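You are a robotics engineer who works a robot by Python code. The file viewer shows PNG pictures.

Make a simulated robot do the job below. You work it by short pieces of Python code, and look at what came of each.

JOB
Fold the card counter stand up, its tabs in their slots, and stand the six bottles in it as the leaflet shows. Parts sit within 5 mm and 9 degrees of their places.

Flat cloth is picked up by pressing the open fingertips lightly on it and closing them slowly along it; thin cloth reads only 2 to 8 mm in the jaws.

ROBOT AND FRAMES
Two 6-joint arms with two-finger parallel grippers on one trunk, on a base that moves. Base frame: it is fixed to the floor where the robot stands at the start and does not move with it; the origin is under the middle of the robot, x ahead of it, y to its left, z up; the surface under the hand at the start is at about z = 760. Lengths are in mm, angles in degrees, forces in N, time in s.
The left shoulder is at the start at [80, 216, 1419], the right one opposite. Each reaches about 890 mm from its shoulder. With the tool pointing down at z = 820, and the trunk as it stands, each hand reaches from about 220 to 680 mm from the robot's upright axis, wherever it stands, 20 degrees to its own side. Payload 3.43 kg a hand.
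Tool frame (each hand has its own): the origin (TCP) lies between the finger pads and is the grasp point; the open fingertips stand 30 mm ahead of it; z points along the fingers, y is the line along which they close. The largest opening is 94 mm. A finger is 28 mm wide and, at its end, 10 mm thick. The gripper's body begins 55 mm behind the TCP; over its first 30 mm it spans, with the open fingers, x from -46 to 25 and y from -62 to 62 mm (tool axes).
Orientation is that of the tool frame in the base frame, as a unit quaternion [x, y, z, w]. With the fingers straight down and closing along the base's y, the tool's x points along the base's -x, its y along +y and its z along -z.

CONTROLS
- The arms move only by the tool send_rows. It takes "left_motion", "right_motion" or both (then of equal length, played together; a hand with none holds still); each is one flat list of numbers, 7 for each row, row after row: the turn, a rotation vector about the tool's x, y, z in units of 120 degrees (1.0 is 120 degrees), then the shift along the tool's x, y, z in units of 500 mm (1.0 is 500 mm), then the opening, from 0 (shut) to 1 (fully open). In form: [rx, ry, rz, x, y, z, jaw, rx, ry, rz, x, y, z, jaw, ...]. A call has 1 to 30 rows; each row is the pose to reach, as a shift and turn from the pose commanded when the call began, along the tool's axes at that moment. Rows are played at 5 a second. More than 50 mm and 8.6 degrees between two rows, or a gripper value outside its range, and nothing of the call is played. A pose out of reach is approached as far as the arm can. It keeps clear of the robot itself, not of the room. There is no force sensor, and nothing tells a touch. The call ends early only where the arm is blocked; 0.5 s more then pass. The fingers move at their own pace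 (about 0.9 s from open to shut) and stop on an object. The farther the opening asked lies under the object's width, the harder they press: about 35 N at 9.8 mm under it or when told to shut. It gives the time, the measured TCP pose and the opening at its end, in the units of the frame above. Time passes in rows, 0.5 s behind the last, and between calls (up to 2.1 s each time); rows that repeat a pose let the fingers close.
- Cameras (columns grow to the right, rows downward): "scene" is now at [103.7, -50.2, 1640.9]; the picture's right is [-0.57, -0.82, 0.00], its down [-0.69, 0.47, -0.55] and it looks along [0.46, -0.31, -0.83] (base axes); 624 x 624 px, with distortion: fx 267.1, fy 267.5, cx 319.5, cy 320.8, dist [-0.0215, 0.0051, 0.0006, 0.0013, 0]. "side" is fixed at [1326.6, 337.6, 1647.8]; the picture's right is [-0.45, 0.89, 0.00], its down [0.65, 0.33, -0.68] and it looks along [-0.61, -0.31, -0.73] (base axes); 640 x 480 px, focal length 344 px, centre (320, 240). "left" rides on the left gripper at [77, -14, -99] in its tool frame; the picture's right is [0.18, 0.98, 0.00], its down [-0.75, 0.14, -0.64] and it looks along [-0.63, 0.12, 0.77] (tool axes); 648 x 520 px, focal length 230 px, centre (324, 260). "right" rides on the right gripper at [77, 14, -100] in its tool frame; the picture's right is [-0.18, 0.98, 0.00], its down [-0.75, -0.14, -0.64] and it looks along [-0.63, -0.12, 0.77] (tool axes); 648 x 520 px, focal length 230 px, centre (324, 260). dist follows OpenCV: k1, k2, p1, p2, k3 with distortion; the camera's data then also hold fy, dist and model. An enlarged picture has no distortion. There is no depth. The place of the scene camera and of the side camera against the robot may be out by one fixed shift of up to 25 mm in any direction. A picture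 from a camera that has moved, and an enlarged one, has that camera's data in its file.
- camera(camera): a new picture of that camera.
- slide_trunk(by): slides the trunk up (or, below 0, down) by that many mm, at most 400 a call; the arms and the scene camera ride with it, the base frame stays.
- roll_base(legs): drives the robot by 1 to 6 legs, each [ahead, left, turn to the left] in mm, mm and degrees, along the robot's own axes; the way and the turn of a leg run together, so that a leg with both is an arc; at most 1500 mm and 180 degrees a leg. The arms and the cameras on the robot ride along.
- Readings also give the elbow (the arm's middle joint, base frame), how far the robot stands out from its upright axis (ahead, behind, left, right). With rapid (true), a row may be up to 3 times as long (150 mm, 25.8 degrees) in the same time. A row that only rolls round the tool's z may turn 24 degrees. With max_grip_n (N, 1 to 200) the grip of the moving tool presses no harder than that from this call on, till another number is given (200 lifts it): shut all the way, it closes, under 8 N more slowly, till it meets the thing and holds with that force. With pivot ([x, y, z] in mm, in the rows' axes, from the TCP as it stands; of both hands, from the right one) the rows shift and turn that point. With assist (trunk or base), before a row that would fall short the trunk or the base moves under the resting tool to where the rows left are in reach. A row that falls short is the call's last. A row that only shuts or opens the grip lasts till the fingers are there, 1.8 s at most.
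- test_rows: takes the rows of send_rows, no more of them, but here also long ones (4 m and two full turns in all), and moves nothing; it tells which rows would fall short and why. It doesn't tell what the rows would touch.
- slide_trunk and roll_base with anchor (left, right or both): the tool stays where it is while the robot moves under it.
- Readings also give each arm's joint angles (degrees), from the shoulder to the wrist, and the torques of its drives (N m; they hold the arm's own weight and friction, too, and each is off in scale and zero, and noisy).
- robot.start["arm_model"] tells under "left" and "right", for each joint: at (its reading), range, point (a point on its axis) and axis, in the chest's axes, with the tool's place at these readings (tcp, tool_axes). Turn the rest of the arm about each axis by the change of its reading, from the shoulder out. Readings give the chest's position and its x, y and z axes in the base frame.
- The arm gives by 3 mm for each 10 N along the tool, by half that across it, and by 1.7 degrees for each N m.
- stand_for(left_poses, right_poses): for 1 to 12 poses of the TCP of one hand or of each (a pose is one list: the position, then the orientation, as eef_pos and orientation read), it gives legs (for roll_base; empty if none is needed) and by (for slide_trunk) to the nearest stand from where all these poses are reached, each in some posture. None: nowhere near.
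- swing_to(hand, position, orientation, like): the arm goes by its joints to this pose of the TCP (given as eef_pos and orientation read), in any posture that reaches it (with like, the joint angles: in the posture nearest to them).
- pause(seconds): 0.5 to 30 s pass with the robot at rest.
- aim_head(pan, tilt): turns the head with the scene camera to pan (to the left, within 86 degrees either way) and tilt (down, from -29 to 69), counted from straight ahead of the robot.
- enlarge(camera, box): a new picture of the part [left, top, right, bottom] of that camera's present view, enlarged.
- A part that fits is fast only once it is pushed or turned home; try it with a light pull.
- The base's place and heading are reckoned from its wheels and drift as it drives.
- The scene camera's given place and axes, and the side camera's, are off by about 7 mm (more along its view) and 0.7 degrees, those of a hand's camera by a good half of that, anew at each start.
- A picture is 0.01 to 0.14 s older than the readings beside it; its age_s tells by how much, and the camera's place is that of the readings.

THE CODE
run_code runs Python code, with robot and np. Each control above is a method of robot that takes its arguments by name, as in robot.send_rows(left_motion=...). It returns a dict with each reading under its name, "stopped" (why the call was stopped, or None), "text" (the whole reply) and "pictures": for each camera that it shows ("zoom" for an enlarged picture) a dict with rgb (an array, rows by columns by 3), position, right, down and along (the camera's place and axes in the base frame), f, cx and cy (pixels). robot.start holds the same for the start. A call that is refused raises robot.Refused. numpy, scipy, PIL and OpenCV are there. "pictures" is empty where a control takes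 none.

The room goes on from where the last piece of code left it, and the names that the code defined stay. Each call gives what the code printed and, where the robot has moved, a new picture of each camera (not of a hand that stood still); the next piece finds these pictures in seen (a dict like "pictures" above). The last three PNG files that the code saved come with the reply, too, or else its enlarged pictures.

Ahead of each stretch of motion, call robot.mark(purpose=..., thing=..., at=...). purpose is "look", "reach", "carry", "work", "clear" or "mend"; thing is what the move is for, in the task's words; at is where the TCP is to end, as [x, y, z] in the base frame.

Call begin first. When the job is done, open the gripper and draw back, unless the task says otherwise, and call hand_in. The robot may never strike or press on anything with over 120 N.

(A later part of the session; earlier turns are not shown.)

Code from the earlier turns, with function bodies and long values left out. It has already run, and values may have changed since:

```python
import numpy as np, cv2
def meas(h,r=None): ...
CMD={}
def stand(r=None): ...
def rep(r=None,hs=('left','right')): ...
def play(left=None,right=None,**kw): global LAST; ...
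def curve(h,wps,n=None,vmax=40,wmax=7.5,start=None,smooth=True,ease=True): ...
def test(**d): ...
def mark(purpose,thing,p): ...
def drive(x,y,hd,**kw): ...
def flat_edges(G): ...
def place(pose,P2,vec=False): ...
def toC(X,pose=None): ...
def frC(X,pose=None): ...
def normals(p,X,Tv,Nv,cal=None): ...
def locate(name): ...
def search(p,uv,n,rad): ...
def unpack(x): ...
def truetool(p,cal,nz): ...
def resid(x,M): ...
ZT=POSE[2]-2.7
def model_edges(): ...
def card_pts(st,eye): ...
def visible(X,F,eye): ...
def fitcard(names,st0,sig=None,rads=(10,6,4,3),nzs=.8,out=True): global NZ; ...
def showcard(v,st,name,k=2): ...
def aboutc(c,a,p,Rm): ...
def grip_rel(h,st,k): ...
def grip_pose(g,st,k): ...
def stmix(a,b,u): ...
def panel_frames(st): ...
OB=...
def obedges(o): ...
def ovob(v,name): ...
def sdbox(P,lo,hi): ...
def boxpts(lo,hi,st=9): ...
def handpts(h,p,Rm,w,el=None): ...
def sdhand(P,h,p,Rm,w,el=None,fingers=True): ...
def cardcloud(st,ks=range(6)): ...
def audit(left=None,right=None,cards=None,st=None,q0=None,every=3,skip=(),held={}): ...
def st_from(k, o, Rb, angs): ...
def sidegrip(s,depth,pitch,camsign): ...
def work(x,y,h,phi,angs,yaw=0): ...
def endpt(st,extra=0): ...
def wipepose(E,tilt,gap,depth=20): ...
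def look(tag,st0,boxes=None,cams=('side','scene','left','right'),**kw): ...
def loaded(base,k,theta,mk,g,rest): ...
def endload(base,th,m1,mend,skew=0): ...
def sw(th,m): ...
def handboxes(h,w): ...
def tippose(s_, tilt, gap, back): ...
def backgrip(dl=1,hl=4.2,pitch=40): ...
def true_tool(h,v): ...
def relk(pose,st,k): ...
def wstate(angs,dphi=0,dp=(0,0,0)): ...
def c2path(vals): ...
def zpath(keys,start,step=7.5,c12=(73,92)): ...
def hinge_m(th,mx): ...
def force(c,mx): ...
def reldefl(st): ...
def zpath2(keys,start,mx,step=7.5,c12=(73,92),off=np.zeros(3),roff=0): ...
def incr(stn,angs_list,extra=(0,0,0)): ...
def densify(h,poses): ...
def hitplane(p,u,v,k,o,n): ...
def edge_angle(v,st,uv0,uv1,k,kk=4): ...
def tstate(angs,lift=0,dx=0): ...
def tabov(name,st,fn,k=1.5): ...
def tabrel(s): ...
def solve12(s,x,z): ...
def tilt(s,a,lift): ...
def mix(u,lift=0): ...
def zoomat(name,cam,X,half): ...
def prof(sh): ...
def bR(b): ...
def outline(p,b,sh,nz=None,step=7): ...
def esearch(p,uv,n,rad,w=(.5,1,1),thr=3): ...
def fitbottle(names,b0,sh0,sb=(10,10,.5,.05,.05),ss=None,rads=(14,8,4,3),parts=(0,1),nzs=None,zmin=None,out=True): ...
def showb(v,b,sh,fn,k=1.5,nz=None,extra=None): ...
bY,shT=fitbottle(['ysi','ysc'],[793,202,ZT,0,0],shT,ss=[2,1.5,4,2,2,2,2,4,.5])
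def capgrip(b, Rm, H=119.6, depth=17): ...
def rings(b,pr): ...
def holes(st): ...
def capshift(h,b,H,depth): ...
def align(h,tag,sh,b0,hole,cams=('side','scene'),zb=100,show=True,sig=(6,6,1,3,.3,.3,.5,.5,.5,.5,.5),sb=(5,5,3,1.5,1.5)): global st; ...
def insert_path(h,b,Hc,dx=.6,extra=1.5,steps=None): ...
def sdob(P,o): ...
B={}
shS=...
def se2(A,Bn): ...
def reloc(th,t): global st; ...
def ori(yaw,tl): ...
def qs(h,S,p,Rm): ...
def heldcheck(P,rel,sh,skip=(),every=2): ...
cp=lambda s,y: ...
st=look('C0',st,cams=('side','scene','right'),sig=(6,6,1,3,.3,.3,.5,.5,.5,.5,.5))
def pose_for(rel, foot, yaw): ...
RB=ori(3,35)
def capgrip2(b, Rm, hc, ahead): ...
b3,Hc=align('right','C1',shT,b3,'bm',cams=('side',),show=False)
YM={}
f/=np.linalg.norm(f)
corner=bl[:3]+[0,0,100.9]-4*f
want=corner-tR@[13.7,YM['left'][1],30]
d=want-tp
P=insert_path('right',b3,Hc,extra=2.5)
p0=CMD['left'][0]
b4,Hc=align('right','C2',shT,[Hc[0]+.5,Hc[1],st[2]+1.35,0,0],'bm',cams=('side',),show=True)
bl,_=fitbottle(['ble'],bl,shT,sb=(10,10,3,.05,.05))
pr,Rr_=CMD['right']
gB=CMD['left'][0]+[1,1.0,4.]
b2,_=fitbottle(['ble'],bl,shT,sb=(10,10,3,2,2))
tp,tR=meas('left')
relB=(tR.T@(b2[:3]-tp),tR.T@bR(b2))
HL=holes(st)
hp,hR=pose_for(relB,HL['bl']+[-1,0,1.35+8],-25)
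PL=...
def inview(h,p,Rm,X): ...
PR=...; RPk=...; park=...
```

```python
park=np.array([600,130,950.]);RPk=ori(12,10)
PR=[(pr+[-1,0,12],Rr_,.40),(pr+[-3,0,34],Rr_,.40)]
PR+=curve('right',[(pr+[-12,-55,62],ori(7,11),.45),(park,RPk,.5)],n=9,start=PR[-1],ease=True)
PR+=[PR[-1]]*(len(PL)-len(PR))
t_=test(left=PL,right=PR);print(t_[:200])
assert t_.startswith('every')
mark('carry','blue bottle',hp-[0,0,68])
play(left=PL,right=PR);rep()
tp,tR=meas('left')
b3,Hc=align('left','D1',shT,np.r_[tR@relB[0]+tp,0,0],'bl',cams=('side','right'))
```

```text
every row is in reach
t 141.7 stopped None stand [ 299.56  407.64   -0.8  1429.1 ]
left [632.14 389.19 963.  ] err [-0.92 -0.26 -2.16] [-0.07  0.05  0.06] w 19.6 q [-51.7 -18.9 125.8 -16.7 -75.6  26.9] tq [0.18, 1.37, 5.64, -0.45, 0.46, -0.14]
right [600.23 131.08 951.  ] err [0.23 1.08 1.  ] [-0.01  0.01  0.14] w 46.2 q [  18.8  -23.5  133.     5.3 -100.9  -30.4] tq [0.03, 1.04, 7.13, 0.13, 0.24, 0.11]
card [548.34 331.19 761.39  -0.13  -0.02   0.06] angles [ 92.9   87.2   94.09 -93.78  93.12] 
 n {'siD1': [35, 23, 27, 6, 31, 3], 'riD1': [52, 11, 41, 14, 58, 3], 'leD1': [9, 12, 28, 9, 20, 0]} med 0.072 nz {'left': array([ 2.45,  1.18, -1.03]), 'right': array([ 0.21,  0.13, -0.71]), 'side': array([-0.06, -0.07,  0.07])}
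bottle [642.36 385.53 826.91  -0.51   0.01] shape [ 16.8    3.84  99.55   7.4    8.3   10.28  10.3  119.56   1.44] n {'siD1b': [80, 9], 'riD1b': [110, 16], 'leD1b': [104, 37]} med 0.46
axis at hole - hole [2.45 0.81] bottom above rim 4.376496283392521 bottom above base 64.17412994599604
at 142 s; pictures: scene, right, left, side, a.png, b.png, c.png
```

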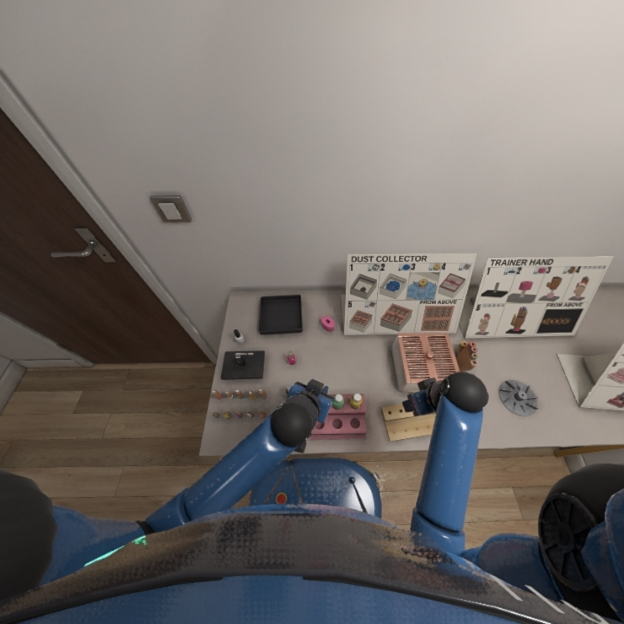

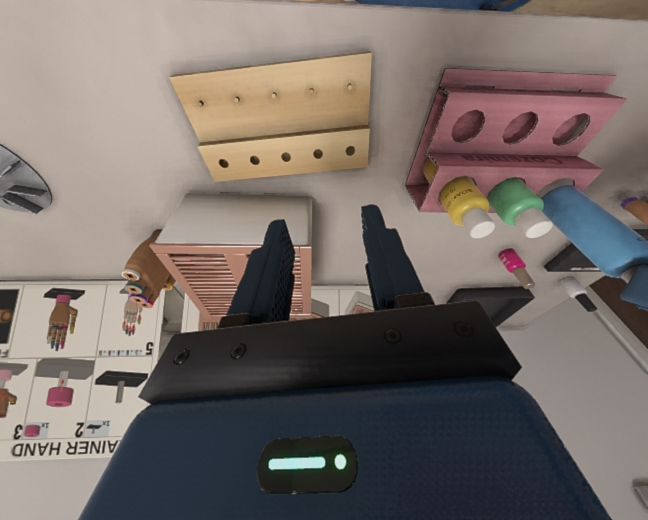

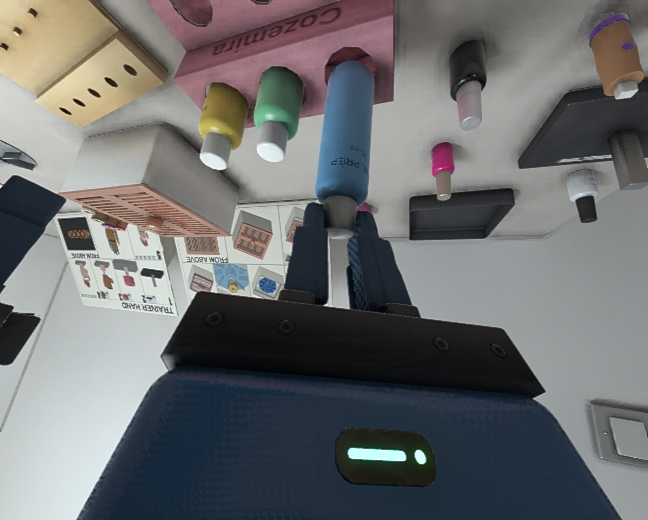

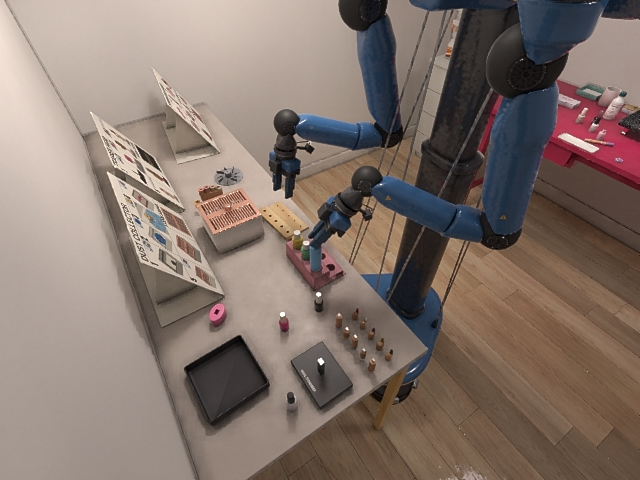

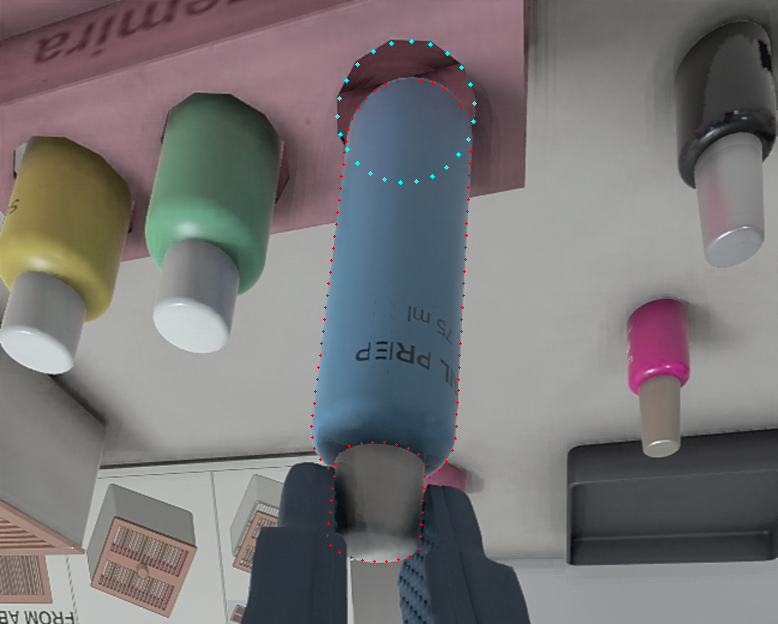

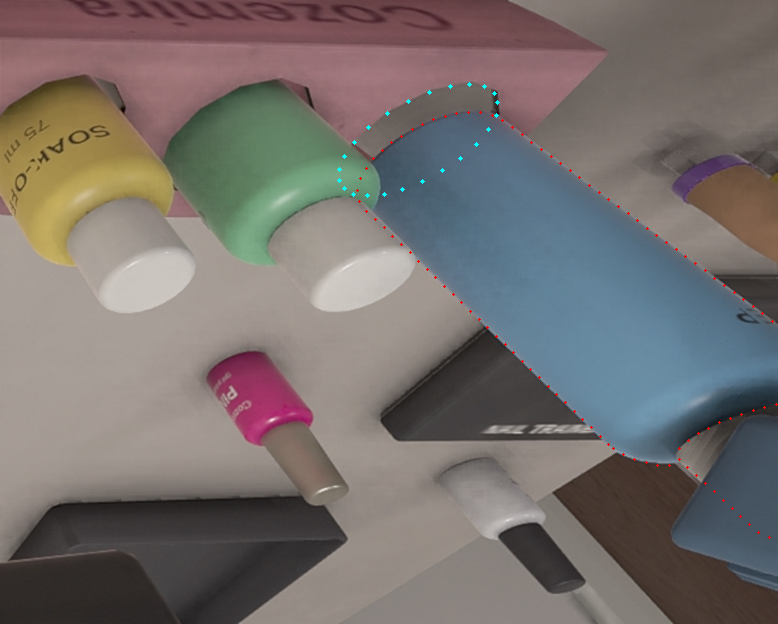

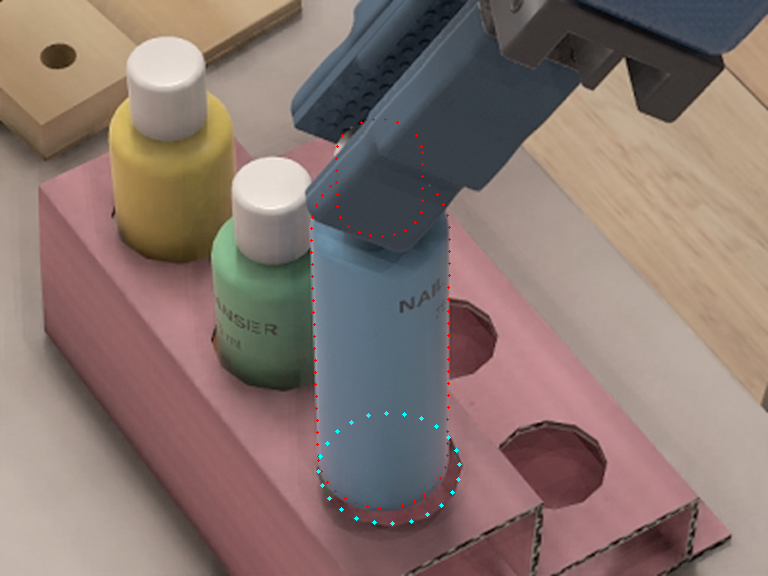

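```python
P=insert_path('left',b3,Hc,extra=2.0,dx=.6)
play(left=P);rep()
b4,Hc=align('left','D2',shT,[Hc[0]+.5,Hc[1],st[2]+1.35,0,0],'bl',cams=('side','right'))
```

```text
t 143.8 stopped None stand [ 299.21  407.44   -0.8  1429.2 ]
left [634.22 389.02 898.4 ] err [ 1.75  0.4  -0.67] [-0.21  0.01  0.02] w 19.6 q [-51.2 -19.5 114.7 -17.3 -64.4  30.1] tq [-0.61, 0.88, 4.13, -0.47, 0.23, -0.08]
right [599.97 130.92 951.  ] err [-0.03  0.92  1.  ] [-0.12 -0.04  0.11] w 46.2 q [  18.8  -23.5  133.     5.3 -100.9  -30.4] tq [0.43, 0.57, 7.46, 0.1, 0.23, 0.0]
card [548.88 331.84 760.95  -0.51  -0.03   0.01] angles [ 92.92  87.21  94.03 -93.7   93.38] 
 n {'siD2': [35, 22, 27, 2, 33, 1], 'riD2': [53, 11, 34, 14, 58, 4], 'leD2': [16, 3, 24, 11, 53, 4]} med 0.09 nz {'left': array([2.7 , 1.34, 0.13]), 'right': array([ 0.31,  0.13, -0.98]), 'side': array([-0.07, -0.07,  0.08])}
bottle [642.17 384.55 762.21   0.3    0.28] shape [ 16.8    3.84  99.55   7.4    8.3   10.28  10.3  119.56   1.44] n {'siD2b': [51, 12], 'riD2b': [53, 21], 'leD2b': [53, 35]} med 0.55
axis at hole - hole [1.64 0.01] bottom above rim -59.80612067135903 bottom above base -0.09023902104795534
at 144 s; pictures: scene, left, side, a.png, b.png, c.png
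```

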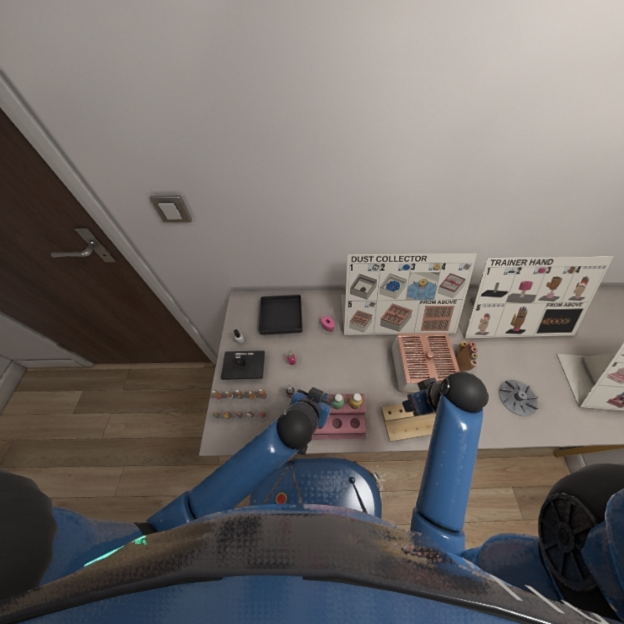

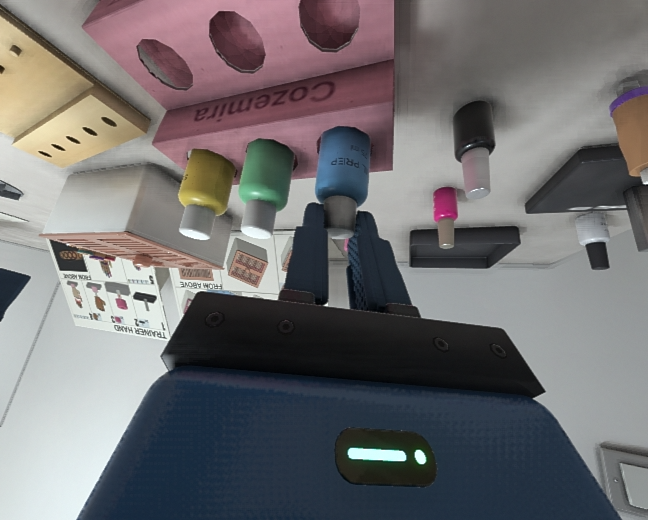

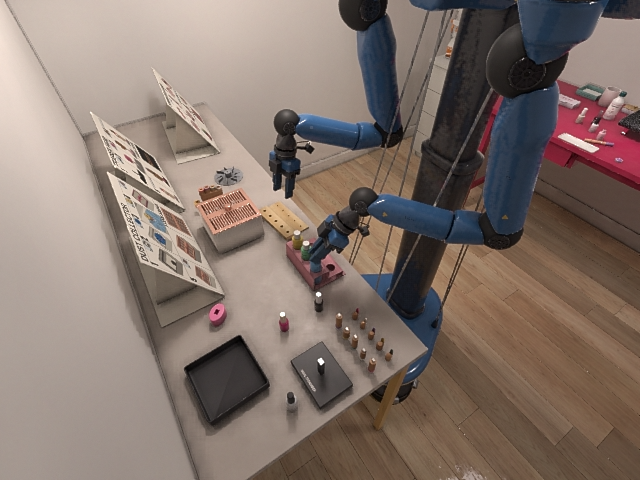

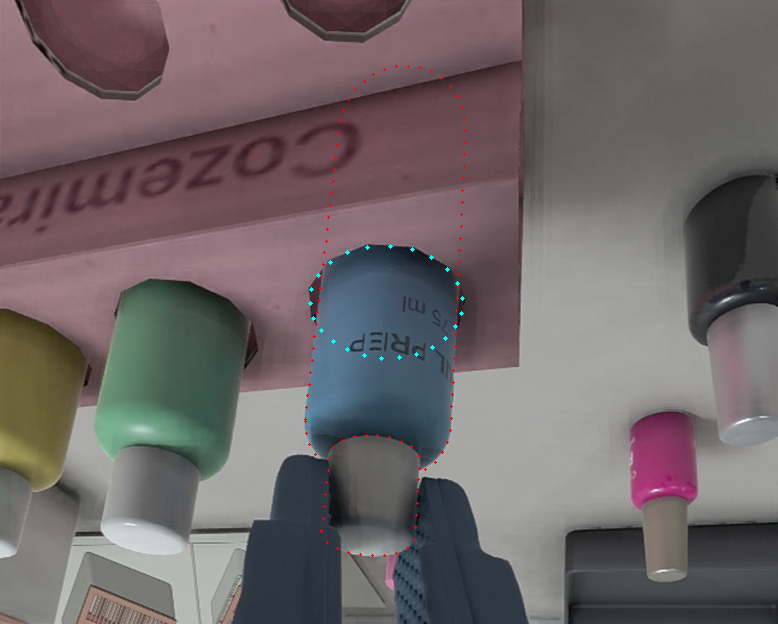

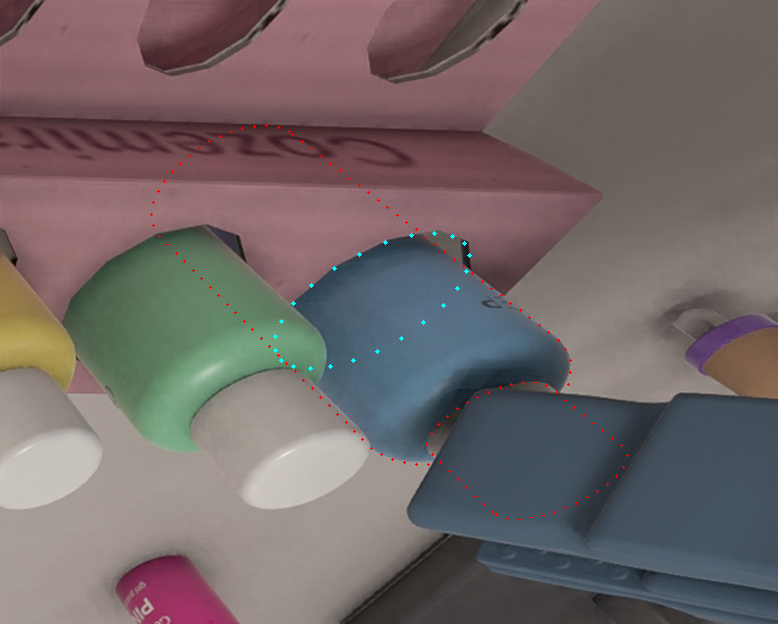

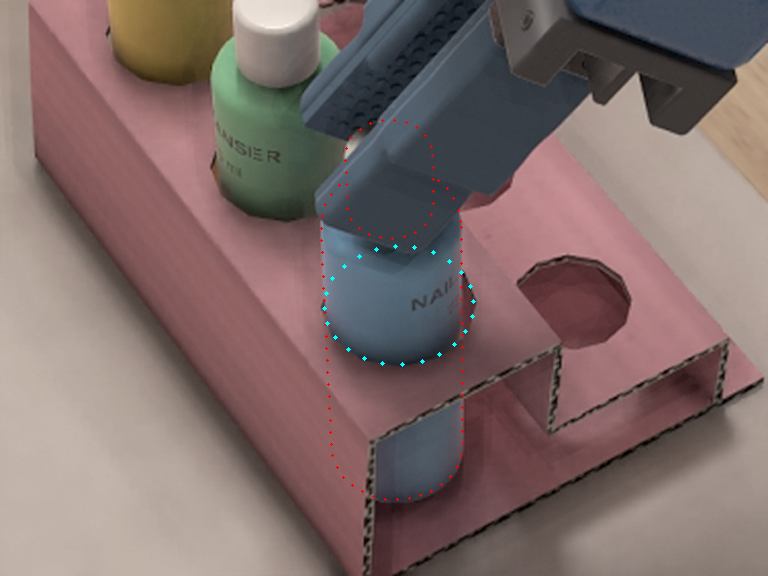

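```python
OB['blue']=('c',*b4[:2],17,102);OB['bluecap']=('c',*b4[:2],10.4,122)
OB['greencap']=('c',*OB['green'][1:3],10.4,122);OB['green']=('c',*OB['green'][1:3],17,102)
OB['yellowcap']=('c',*OB['yellow'][1:3],10.4,122);OB['yellow']=('c',*OB['yellow'][1:3],17,102)
HL=holes(st)
OB['top']=('b',HL['bm'][0]-27.5,HL['bm'][0]+33,HL['bm'][1]-85,HL['bm'][1]+85,62);OB['tread']=('b',HL['fm'][0]-28.5,HL['fm'][0]+27,HL['bm'][1]-85,HL['bm'][1]+85,28.5)
YM['left'][1]=-3.0
RS=ori(-8,16)
def smallgrip(b,Rm,hc=62,ahead=8): return capgrip2(b,Rm,hc,ahead)
for k in('fr','fm','fl'):
    g=smallgrip(HL[k],RS)+[0,0,2.7];print(k,qs('left',stand(),g,RS),qs('left',stand(),g+[-10,0,48],RS))
    audit([(g,RS,.34)],None,None,q0={'left':[-50,-10,0,105,-10,-80,40]})
pl,Rl=CMD['left']
gK=smallgrip(B['black'],RS);preK=gK-36*RS[:,2]
PL=[(pl+[-4,2,10],Rl,.38),(pl+[-10,6,30],Rl,.38)]
PL+=curve('left',[(pl+[8,55,36],ori(-17,26),.4),(preK+[-5,-3,26],ori(-9,17),.42),(preK,RS,.42)],start=PL[-1],vmax=26)
print(len(PL),test(left=PL)[:200]);audit(PL+[(gK,RS,.36)],None,None,every=1);
```

```text
fr [-66, 1, 91, -14, -84, 59] [-67, 1, 100, -14, -93, 59]
 0 | l q[-66, 1, 91, -14, -84, 59] e0 top 5 | r q[19, -24, 133, 5, -101, -30] e0 dust 72 | hh 61 !!
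fm [-62, -6, 99, -13, -84, 55] [-64, -7, 108, -13, -92, 55]
 0 | l q[-62, -6, 99, -13, -84, 55] e0 top 5 | r q[19, -24, 133, 5, -101, -30] e0 dust 72 | hh 111 !!
fl [-57, -13, 106, -12, -82, 50] [-59, -14, 115, -12, -91, 50]
 0 | l q[-57, -13, 106, -12, -82, 50] e0 top 4 | r q[19, -24, 133, 5, -101, -30] e0 dust 72 | hh 157 !!
9 every row is in reach
 0 | l q[-52, -20, 117, -18, -66, 30] e0 bluecap 7 | r q[19, -24, 133, 5, -101, -30] e0 dust 72 | hh 170 !!
 1 | l q[-53, -21, 121, -17, -70, 30] e0 bluecap 19 | r q[19, -24, 133, 5, -101, -30] e0 dust 72 | hh 171
 2 | l q[-50, -21, 123, -15, -73, 28] e0 bluecap 19 | r q[19, -24, 133, 5, -101, -30] e0 dust 72 | hh 182
 3 | l q[-44, -21, 124, -12, -77, 25] e0 bluecap 23 | r q[19, -24, 133, 5, -101, -30] e0 dust 72 | hh 202
 4 | l q[-39, -19, 124, -10, -82, 23] e0 bluecap 32 | r q[19, -24, 133, 5, -101, -30] e0 dust 72 | hh 219
 5 | l q[-33, -17, 121, -7, -85, 21] e0 bluecap 42 | r q[19, -24, 133, 5, -101, -30] e0 dust 72 | hh 237
 6 | l q[-30, -14, 116, -6, -86, 21] e0 black 40 | r q[19, -24, 133, 5, -101, -30] e0 dust 72 | hh 248
 7 | l q[-29, -13, 113, -6, -84, 22] e0 black 25 | r q[19, -24, 133, 5, -101, -30] e0 dust 72 | hh 251
 8 | l q[-29, -13, 111, -6, -83, 22] e0 black 17 | r q[19, -24, 133, 5, -101, -30] e0 dust 72 | hh 253
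 9 | l q[-28, -12, 104, -6, -77, 22] e0 black 3 | r q[19, -24, 133, 5, -101, -30] e0 dust 72 | hh 256 !!
at 144 s; pictures: scene, side
```

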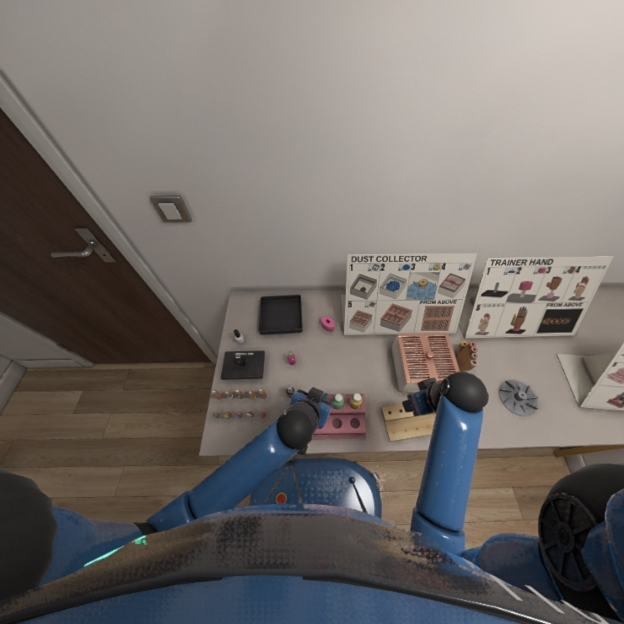

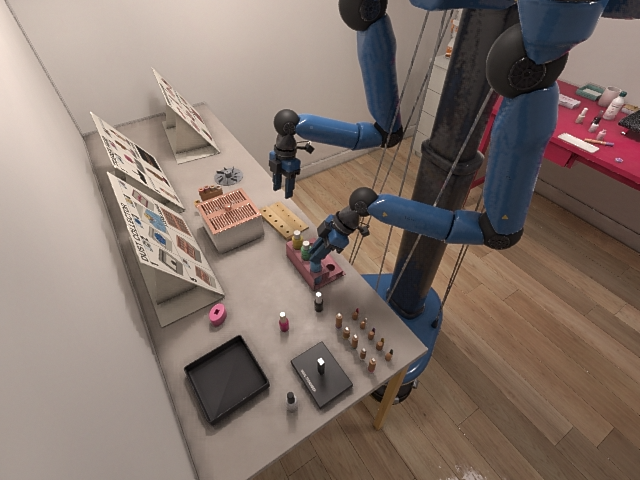

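```python
RS=ori(-5,16)
gK=smallgrip(B['black'],RS)+3*RS[:,0];preK=gK-34*RS[:,2]
mark('clear','blue bottle',pl+[-10,6,30])
play(left=[(pl,Rl,.38)])
PL=[(pl+[-4,2,10],Rl,.38),(pl+[-10,6,30],Rl,.38)]
PL+=curve('left',[(pl+[8,55,36],ori(-15,26),.38),(preK+[-5,-3,26],ori(-6,17),.38),(preK,RS,.38)],start=PL[-1],vmax=26)
mark('reach','black bottle',gK)
play(left=PL);rep()
def seesmall(nm,b0,half=62,sb=(10,10,3,.05,.05),fn='a.png',rads=(22,12,6,3)):
    zoomat('sle','left',np.r_[b0[:2],b0[2]+42],half)
    b,_=fitbottle(['sle'],b0,shS,sb=sb,rads=rads);showb('sle',b,shS,fn,1.2)
    tp,tR=meas('left');c=tR.T@(b[:3]+bR(b)@[0,0,62]-tp);print('cap in tool',c);return b,c
bk,c=seesmall('black',B['black'])
```

```text
t 147.0 stopped None stand [ 299.49  407.37   -0.8  1429.1 ]
left [671.36 477.28 872.  ] err [-1.04 -0.24 -3.82] [ 0.21 -0.24  0.13] w 35.7 q [-30.4 -13.5 110.4  -7.4 -82.5  26.4] tq [-0.25, 2.45, 4.89, -0.28, 0.22, -0.14]
right [600.11 130.89 950.9 ] err [0.11 0.89 0.9 ] [-0.01  0.01  0.14] w 46.2 q [  18.8  -23.5  133.     5.3 -100.9  -30.4] tq [0.48, 1.07, 7.49, 0.13, 0.18, 0.03]
bottle [686.94 472.61 761.87   0.01  -0.17] shape [13.29  2.18 40.34  4.35  5.94  8.81  7.31 73.95  1.52] n {'sle': [60, 73]} med 0.58
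cap in tool [-1.88 -3.7  50.66]
at 147 s; pictures: scene, left, side, a.png
```

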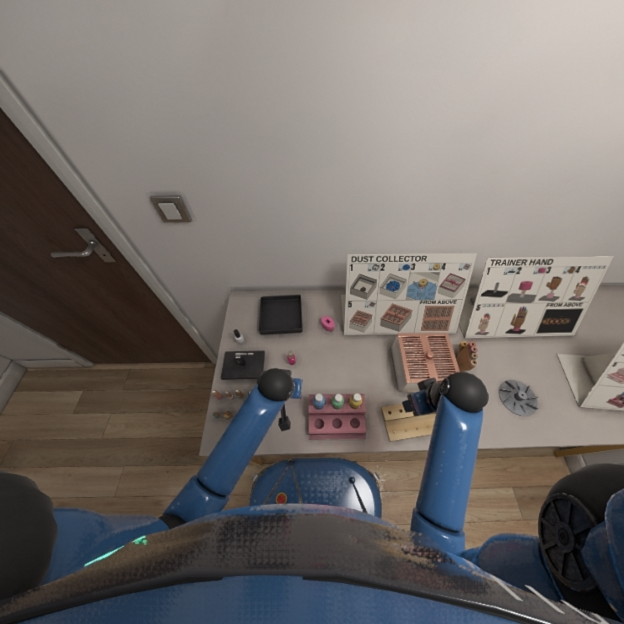

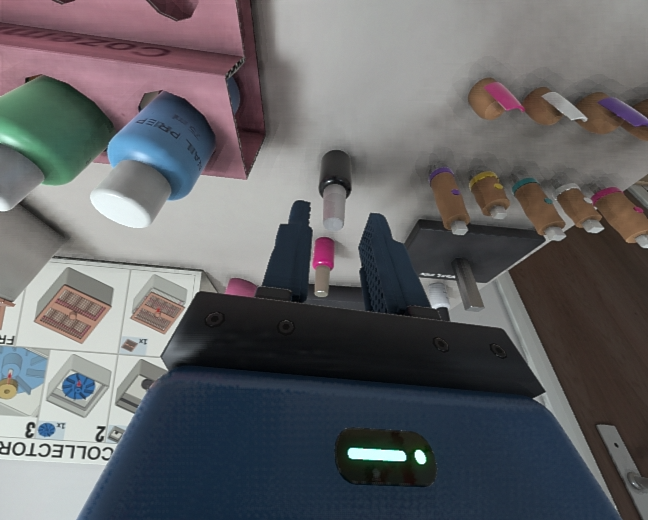

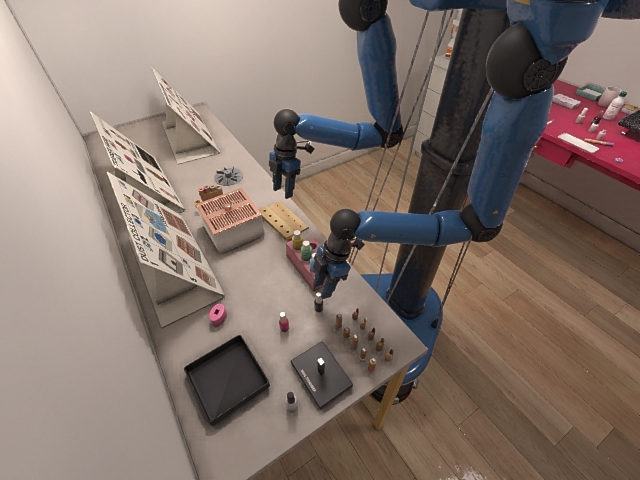

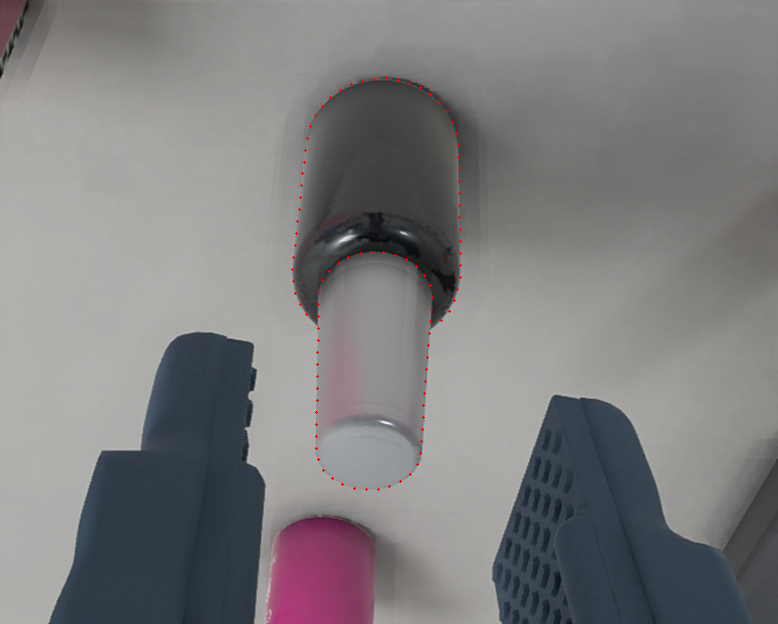

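```python
def gosmall(c,nm,b0):
    p0,R0=CMD['left'];d=R0@(c-[-3,-3.0,22]);g=p0+d
    play(left=[(p0+d*.45,R0,.35),(p0+d*.85,R0,.33),(g,R0,.32)])
    play(left=[(g,R0,0.)],max_grip_n=16);rep()
    b2,c2=seesmall(nm,b0,half=72,sb=(5,5,3,2,2),rads=(16,8,5,3))
    tp,tR=meas('left');rel=(tR.T@(b2[:3]-tp),tR.T@bR(b2));print(rel[0],rel[1][:,2]);return g,rel
gK,relK=gosmall(c,'black',bk)
st=look('E0',st,cams=('scene','right'),sig=(3,3,.3,2,.1,.1,.2,.2,.2,.2,.2));HL=holes(st)
def via(rel,x,y,h,yaw): return (*pose_for(rel,[x,y,ZT+h],yaw),0.)
LOFF=np.array([-2.5,-1.5,3.5])   # left hand ends that much short of / beyond its aim at the stand
hp,hR=pose_for(relK,HL['fr']+[0,0,1.35+6]+LOFF,0)
PL=curve('left',[(gK+[-3,0,22],RS,0.),via(relK,625,466,50,-4),via(relK,578,420,56,-2),via(relK,574,335,57,0),(hp+[-2,4,16],hR,0.),(hp,hR,0.)],vmax=28)
print(len(PL),test(left=PL)[:200]);heldcheck(PL,relK,shS,skip=('black',),every=1);audit(PL,None,None,every=2,skip=('black',));
```

```text
t 149.4 stopped None stand [ 299.49  407.37   -0.8  1429.1 ]
left [677.97 476.89 844.1 ] err [-1.16  0.66 -3.86] [ 0.21 -0.24  0.13] w 15.1 q [-30.  -12.3 104.4  -7.4 -77.7  26.6] tq [-0.83, 3.66, 4.67, -0.11, 0.1, -0.15]
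right [600.19 130.94 950.9 ] err [0.19 0.94 0.9 ] [-0.01  0.01  0.14] w 46.2 q [  18.8  -23.5  133.     5.3 -100.9  -30.4] tq [0.37, 1.28, 7.84, 0.05, 0.17, 0.0]
bottle [688.92 473.83 759.69   1.31  -0.78] shape [13.29  2.18 40.34  4.35  5.94  8.81  7.31 73.95  1.52] n {'sle': [45, 42]} med 0.58
cap in tool [-5.88 -2.92 25.06]
[12.86 -2.45 84.16] [-0.3  -0.01 -0.95]
card [548.91 331.96 761.08  -0.48  -0.06   0.02] angles [ 92.86  87.26  94.05 -93.71  93.38] 
 n {'scE0': [28, 0, 41, 14, 53, 0], 'riE0': [53, 11, 36, 14, 58, 4]} med 0.074 nz {'right': array([ 0.27,  0.21, -0.77]), 'scene': array([-0.27, -0.22, -0.66])}
14 left hand would fall short: row 9, 10, 11, 12, 13, 14 (row 9: the arm would meet the robot's body; short by 17.0 mm and 0.0 degrees; no clear posture reaches the last pose from here; it does with the 
0 foot [688. 473.  18.] [('top', 45), ('fingers', 50)]
1 foot [678. 472.  33.] [('top', 43), ('fingers', 50)]
2 foot [653. 470.  43.] [('top', 41), ('fingers', 52)]
3 foot [627. 466.  50.] [('top', 37), ('tread', 44)]
4 foot [605. 456.  53.] [('top', 28), ('tread', 36)]
5 foot [585. 437.  55.] [('top', 21), ('tread', 28)]
6 foot [577. 415.  56.] [('top', 22), ('tread', 28)]
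7 foot [576. 392.  57.] [('top', 24), ('tread', 28)]
8 foot [574. 366.  57.] [('top', 25), ('tread', 28)]
9 foot [574. 340.  57.] [('top', 26), ('tread', 28)]
10 foot [576. 312.  57.] [('top', 23), ('tread', 28)]
11 foot [582. 286.  54.] [('top', 18), ('tread', 26)]
12 foot [585. 278.  47.] [('top', 15), ('tread', 19)]
13 foot [586. 276.  37.] [('tread', 8), ('top', 14)]
 0 | l q[-30, -12, 108, -7, -81, 26] e0 bluecap 43 | r q[19, -24, 133, 5, -101, -30] e0 dust 72 | hh 252
 2 | l q[-35, -18, 116, -9, -84, 31] e0 top 57 | r q[19, -24, 133, 5, -101, -30] e0 dust 72 | hh 243
 4 | l q[-46, -22, 121, -12, -86, 43] e0 blue 53 | r q[19, -24, 133, 5, -101, -30] e0 dust 72 | hh 215
 6 | l q[-58, -19, 120, -14, -90, 56] e0 blue 45 | r q[19, -24, 133, 5, -101, -30] e0 dust 72 | hh 164
 8 | l q[-64, -12, 114, -16, -94, 62] e0 blue 44 | r q[19, -24, 133, 5, -101, -30] e0 dust 72 | hh 116
10 | l q[-68, -4, 107, -16, -95, 66] e0 green 40 | r q[19, -24, 133, 5, -101, -30] e0 dust 72 | hh 67
12 | l q[-69, 1, 99, -16, -93, 68] e0 yellow 30 | r q[19, -24, 133, 5, -101, -30] e0 dust 72 | hh 40
13 | l q[-69, 1, 97, -16, -91, 68] e0 yellow 28 | r q[19, -24, 133, 5, -101, -30] e0 dust 72 | hh 42
at 149 s; pictures: scene, left, side, a.png
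```

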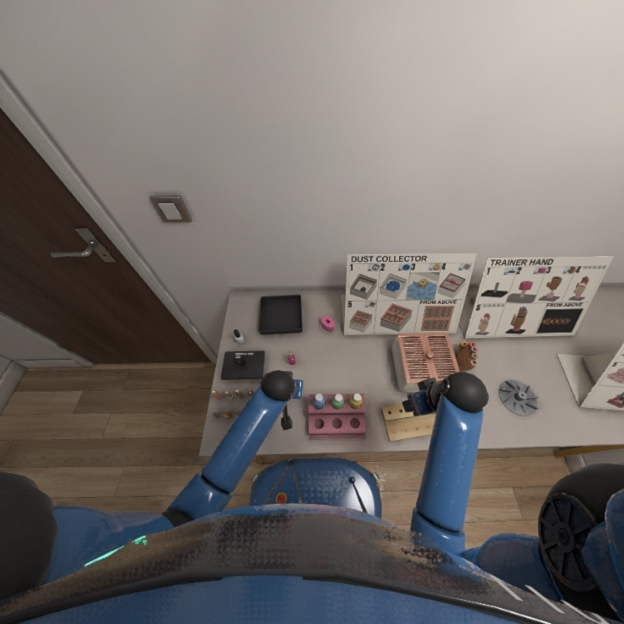

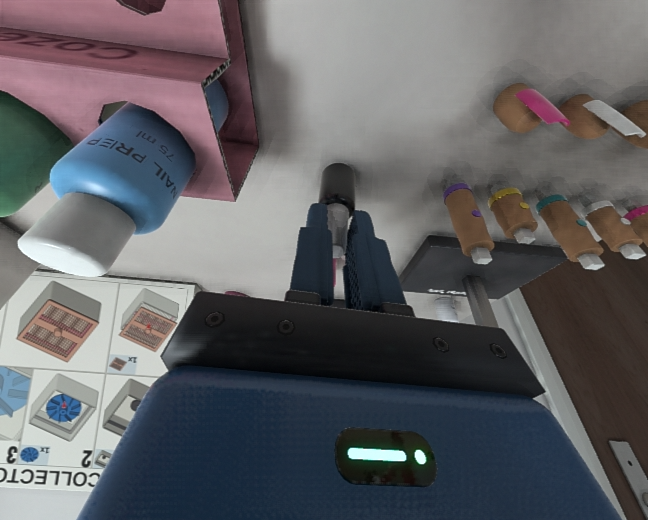

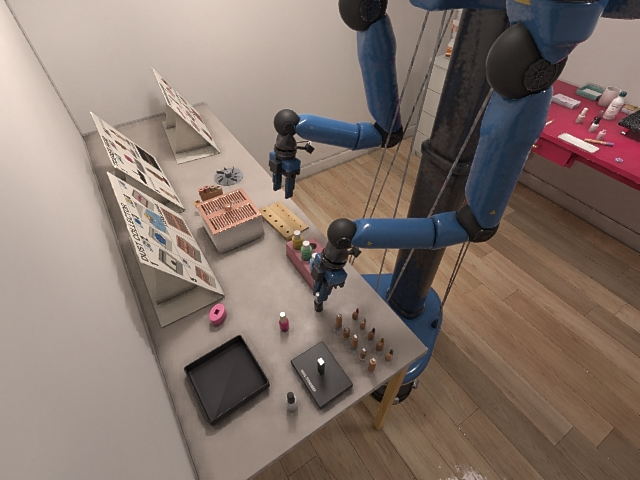

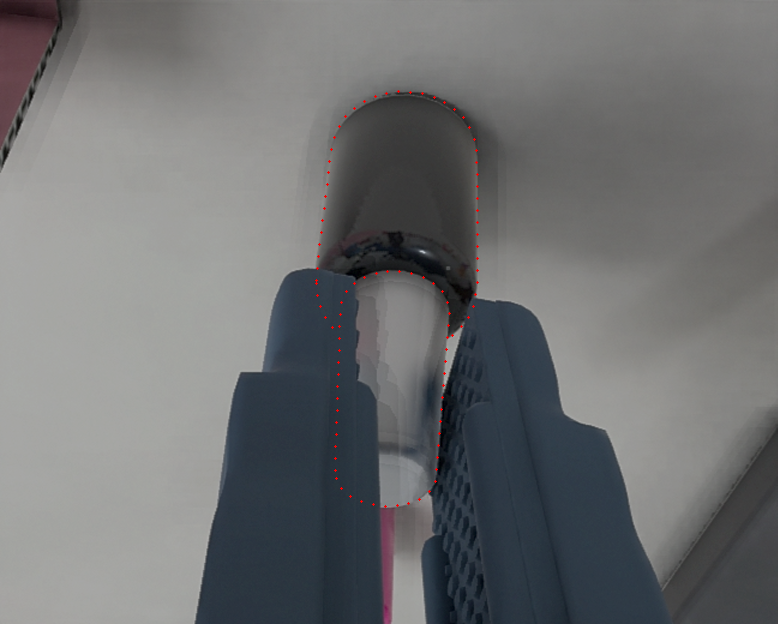

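```python
print(test(left=PL))
# same path as seen from a base that stands further back / right
def shifted(P,dx,dy): return [(p-[dx,dy,0],Rm,j) for p,Rm,j in P]
fin=[(hp+[0,0,-z],hR,0.) for z in(15,34)]
for dx,dy in((-40,0),(-60,0),(-40,-30),(-60,-30),(-80,0)):
    print(dx,dy,test(left=[(gK+[0,0,30],RS,0.)]+shifted(PL[3:]+fin,dx,dy))[:150])
```

```text
left hand would fall short: row 9, 10, 11, 12, 13, 14 (row 9: the arm would meet the robot's body; short by 17.0 mm and 0.0 degrees; no clear posture reaches the last pose from here; it does with the base -100.0 mm ahead and 0.0 to the left; it does with the tool turned by [-25.0, 14.0, -9.0] degrees about the base axes; with assist the robot looks for a place from which the rows are in reach)
-40 0 left hand would fall short: row 9, 10, 11, 12, 13, 14 (row 9: the arm would meet the robot's body; short by 24.0 mm and 0.0 degrees; no clear posture 
-60 0 left hand would fall short: row 10, 11, 12, 13, 14 (row 10: the arm would meet the robot's body; short by 17.0 mm and 0.0 degrees; no clear posture re
-40 -30 left hand would fall short: row 10, 11, 12, 13, 14 (row 10: the arm would meet the robot's body; short by 10.0 mm and 0.0 degrees; no clear posture re
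-60 -30 left hand would fall short: row 13, 14 (row 13: the arm would meet the robot's body; short by 6.0 mm and 0.0 degrees; no clear posture reaches the las
-80 0 left hand would fall short: row 10, 11, 12, 13, 14 (row 10: the arm would meet the robot's body; short by 9.0 mm and 0.0 degrees; no clear posture rea
at 149 s; pictures: scene, side
```

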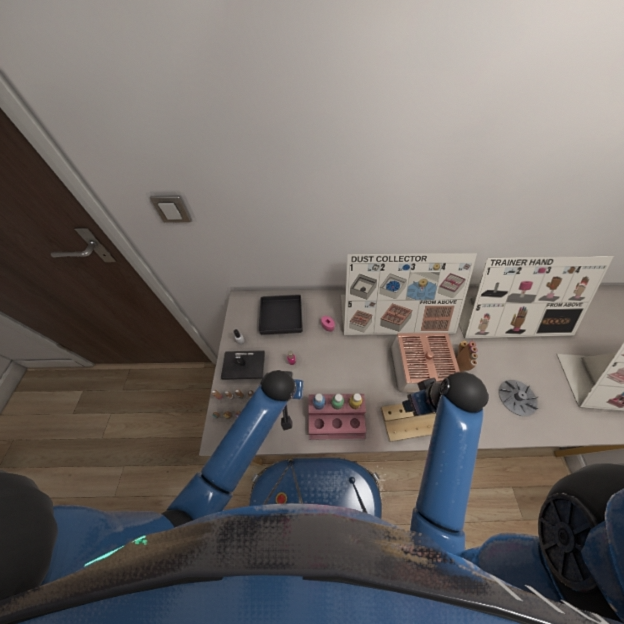

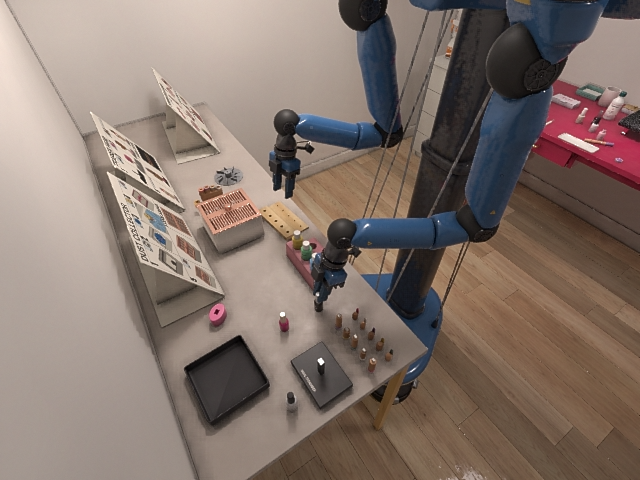

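```python
for dx,dy in((0,-80),(0,-100),(-30,-70),(-30,-90),(-60,-50),(-60,-70),(-90,-50),(-110,0)):
    t_=test(left=[(gK+[0,0,30],RS,0.)]+shifted(PL[3:]+fin,dx,dy))
    S_=(stand()[0]+dx,stand()[1]+dy,-.8,1429);Rw=ori(10,16)
    print(dx,dy,t_[:90],qs('left',S_,smallgrip(B['white'],Rw),Rw),qs('left',S_,hp,hR))
```

```text
0 -80 left hand would fall short: row 10, 11, 12, 13, 14 (row 10: the arm would meet the robot's [15, 18, 69, 1, -71, -5] [-63, -10, 109, -16, -90, 63]
0 -100 every row is in reach [18, 19, 68, 2, -70, -7] [-61, -13, 111, -15, -89, 61]
-30 -70 every row is in reach [13, 23, 61, 1, -68, -2] [-59, -7, 106, -15, -89, 59]
-30 -90 every row is in reach [15, 24, 60, 1, -68, -5] [-57, -9, 108, -15, -89, 57]
-60 -50 every row is in reach [10, 29, 52, 0, -65, 1] [-56, -2, 100, -14, -89, 56]
-60 -70 every row is in reach [12, 30, 51, 0, -64, -2] [-54, -4, 103, -14, -88, 54]
-90 -50 every row is in reach [10, 37, 38, 0, -59, 1] [-52, 1, 97, -14, -87, 52]
-110 0 every row is in reach [4, 43, 26, -2, -53, 8] [-54, 10, 87, -14, -86, 55]
at 149 s; pictures: scene, side
```

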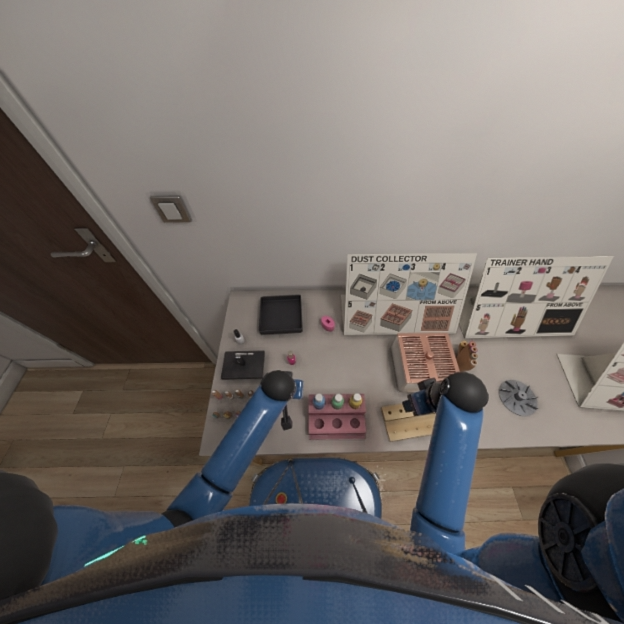

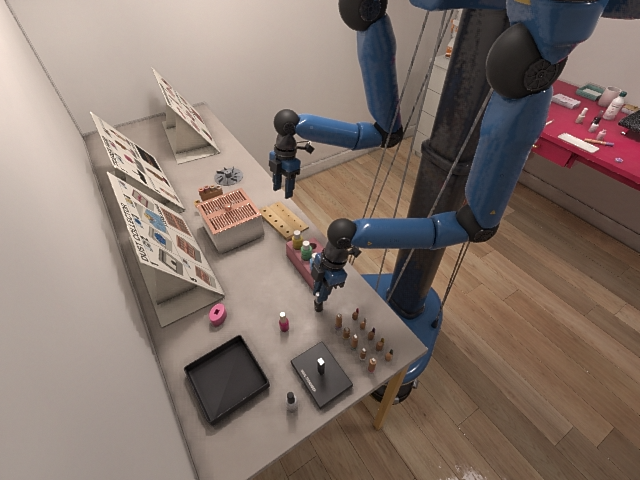

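```python
PL=curve('left',[(gK+[-3,0,26],RS,0.),via(relK,660,473,62,-4),via(relK,628,472,76,-3)],vmax=26)
heldcheck(PL,relK,shS,skip=('black',),every=1);print(test(left=PL)[:50])
mark('carry','black bottle',hp-[0,0,34])
play(left=PL)
S=stand();r=drive(S[0]-50,S[1]-80,S[2]);rep();print(r['stopped'])
st=look('E1',st,cams=('scene','right'),sig=(8,8,.3,2,.1,.1,.2,.2,.2,.2,.2),rads=(26,14,8,4,3))
for nm in('pink','white'):zoomat(nm+'sc','scene',[*B[nm][:2],ZT+36],24)
bp,_=fitbottle(['pinksc'],B['pink'],shS,sb=(10,10,.2,.05,.05),rads=(26,14,6,3));bw,_=fitbottle(['whitesc'],B['white'],shS,sb=(10,10,.2,.05,.05),rads=(26,14,6,3))
showcard('scE1',st,'a.png',1);showb('whitesc',bw,shS,'b.png',1);showb('pinksc',bp,shS,'c.png',1)
```

```text
0 foot [689. 473.  16.] [('top', 46), ('fingers', 50)]
1 foot [684. 473.  36.] [('top', 44), ('fingers', 49)]
2 foot [669. 473.  54.] [('top', 44), ('fingers', 49)]
3 foot [652. 473.  67.] [('top', 44), ('fingers', 51)]
4 foot [636. 472.  74.] [('top', 45), ('fingers', 56)]
5 foot [628. 472.  76.] [('top', 45), ('blue', 58)]
every row is in reach
t 152.5 stopped None stand [ 249.37  338.97   -0.8  1428.8 ]
left [563.48 405.27 919.3 ] err [0. 0. 0.] [0. 0. 0.] w 15.1 q [-39.  -21.4 124.7 -10.1 -88.7  35.8] tq [-0.38, 0.05, 5.19, -0.14, 0.15, -0.07]
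right [550.59  58.9  949.8 ] err [0. 0. 0.] [0. 0. 0.] w 46.2 q [  18.8  -23.5  133.     5.3 -100.9  -30.4] tq [-0.32, 1.21, 7.65, -0.08, 0.09, 0.1]
None
card [548.29 333.67 761.09  -0.52  -0.09  -0.02] angles [ 92.84  87.32  94.05 -93.7   93.42] 
 n {'scE1': [23, 0, 38, 7, 35, 5], 'riE1': [55, 11, 37, 14, 62, 9]} med 0.098 nz {'right': array([ 0.33, -0.04,  0.04]), 'scene': array([-0.32,  0.02, -0.13])}
bottle [805.59 476.76 760.82   0.3   -0.  ] shape [13.29  2.18 40.34  4.35  5.94  8.81  7.31 73.95  1.52] n {'pinksc': [45, 44]} med 0.3
bottle [890.5  667.44 760.92  -0.     0.02] shape [13.29  2.18 40.34  4.35  5.94  8.81  7.31 73.95  1.52] n {'whitesc': [36, 45]} med 0.37
at 152 s; pictures: scene, right, left, side, a.png, b.png, c.png
```

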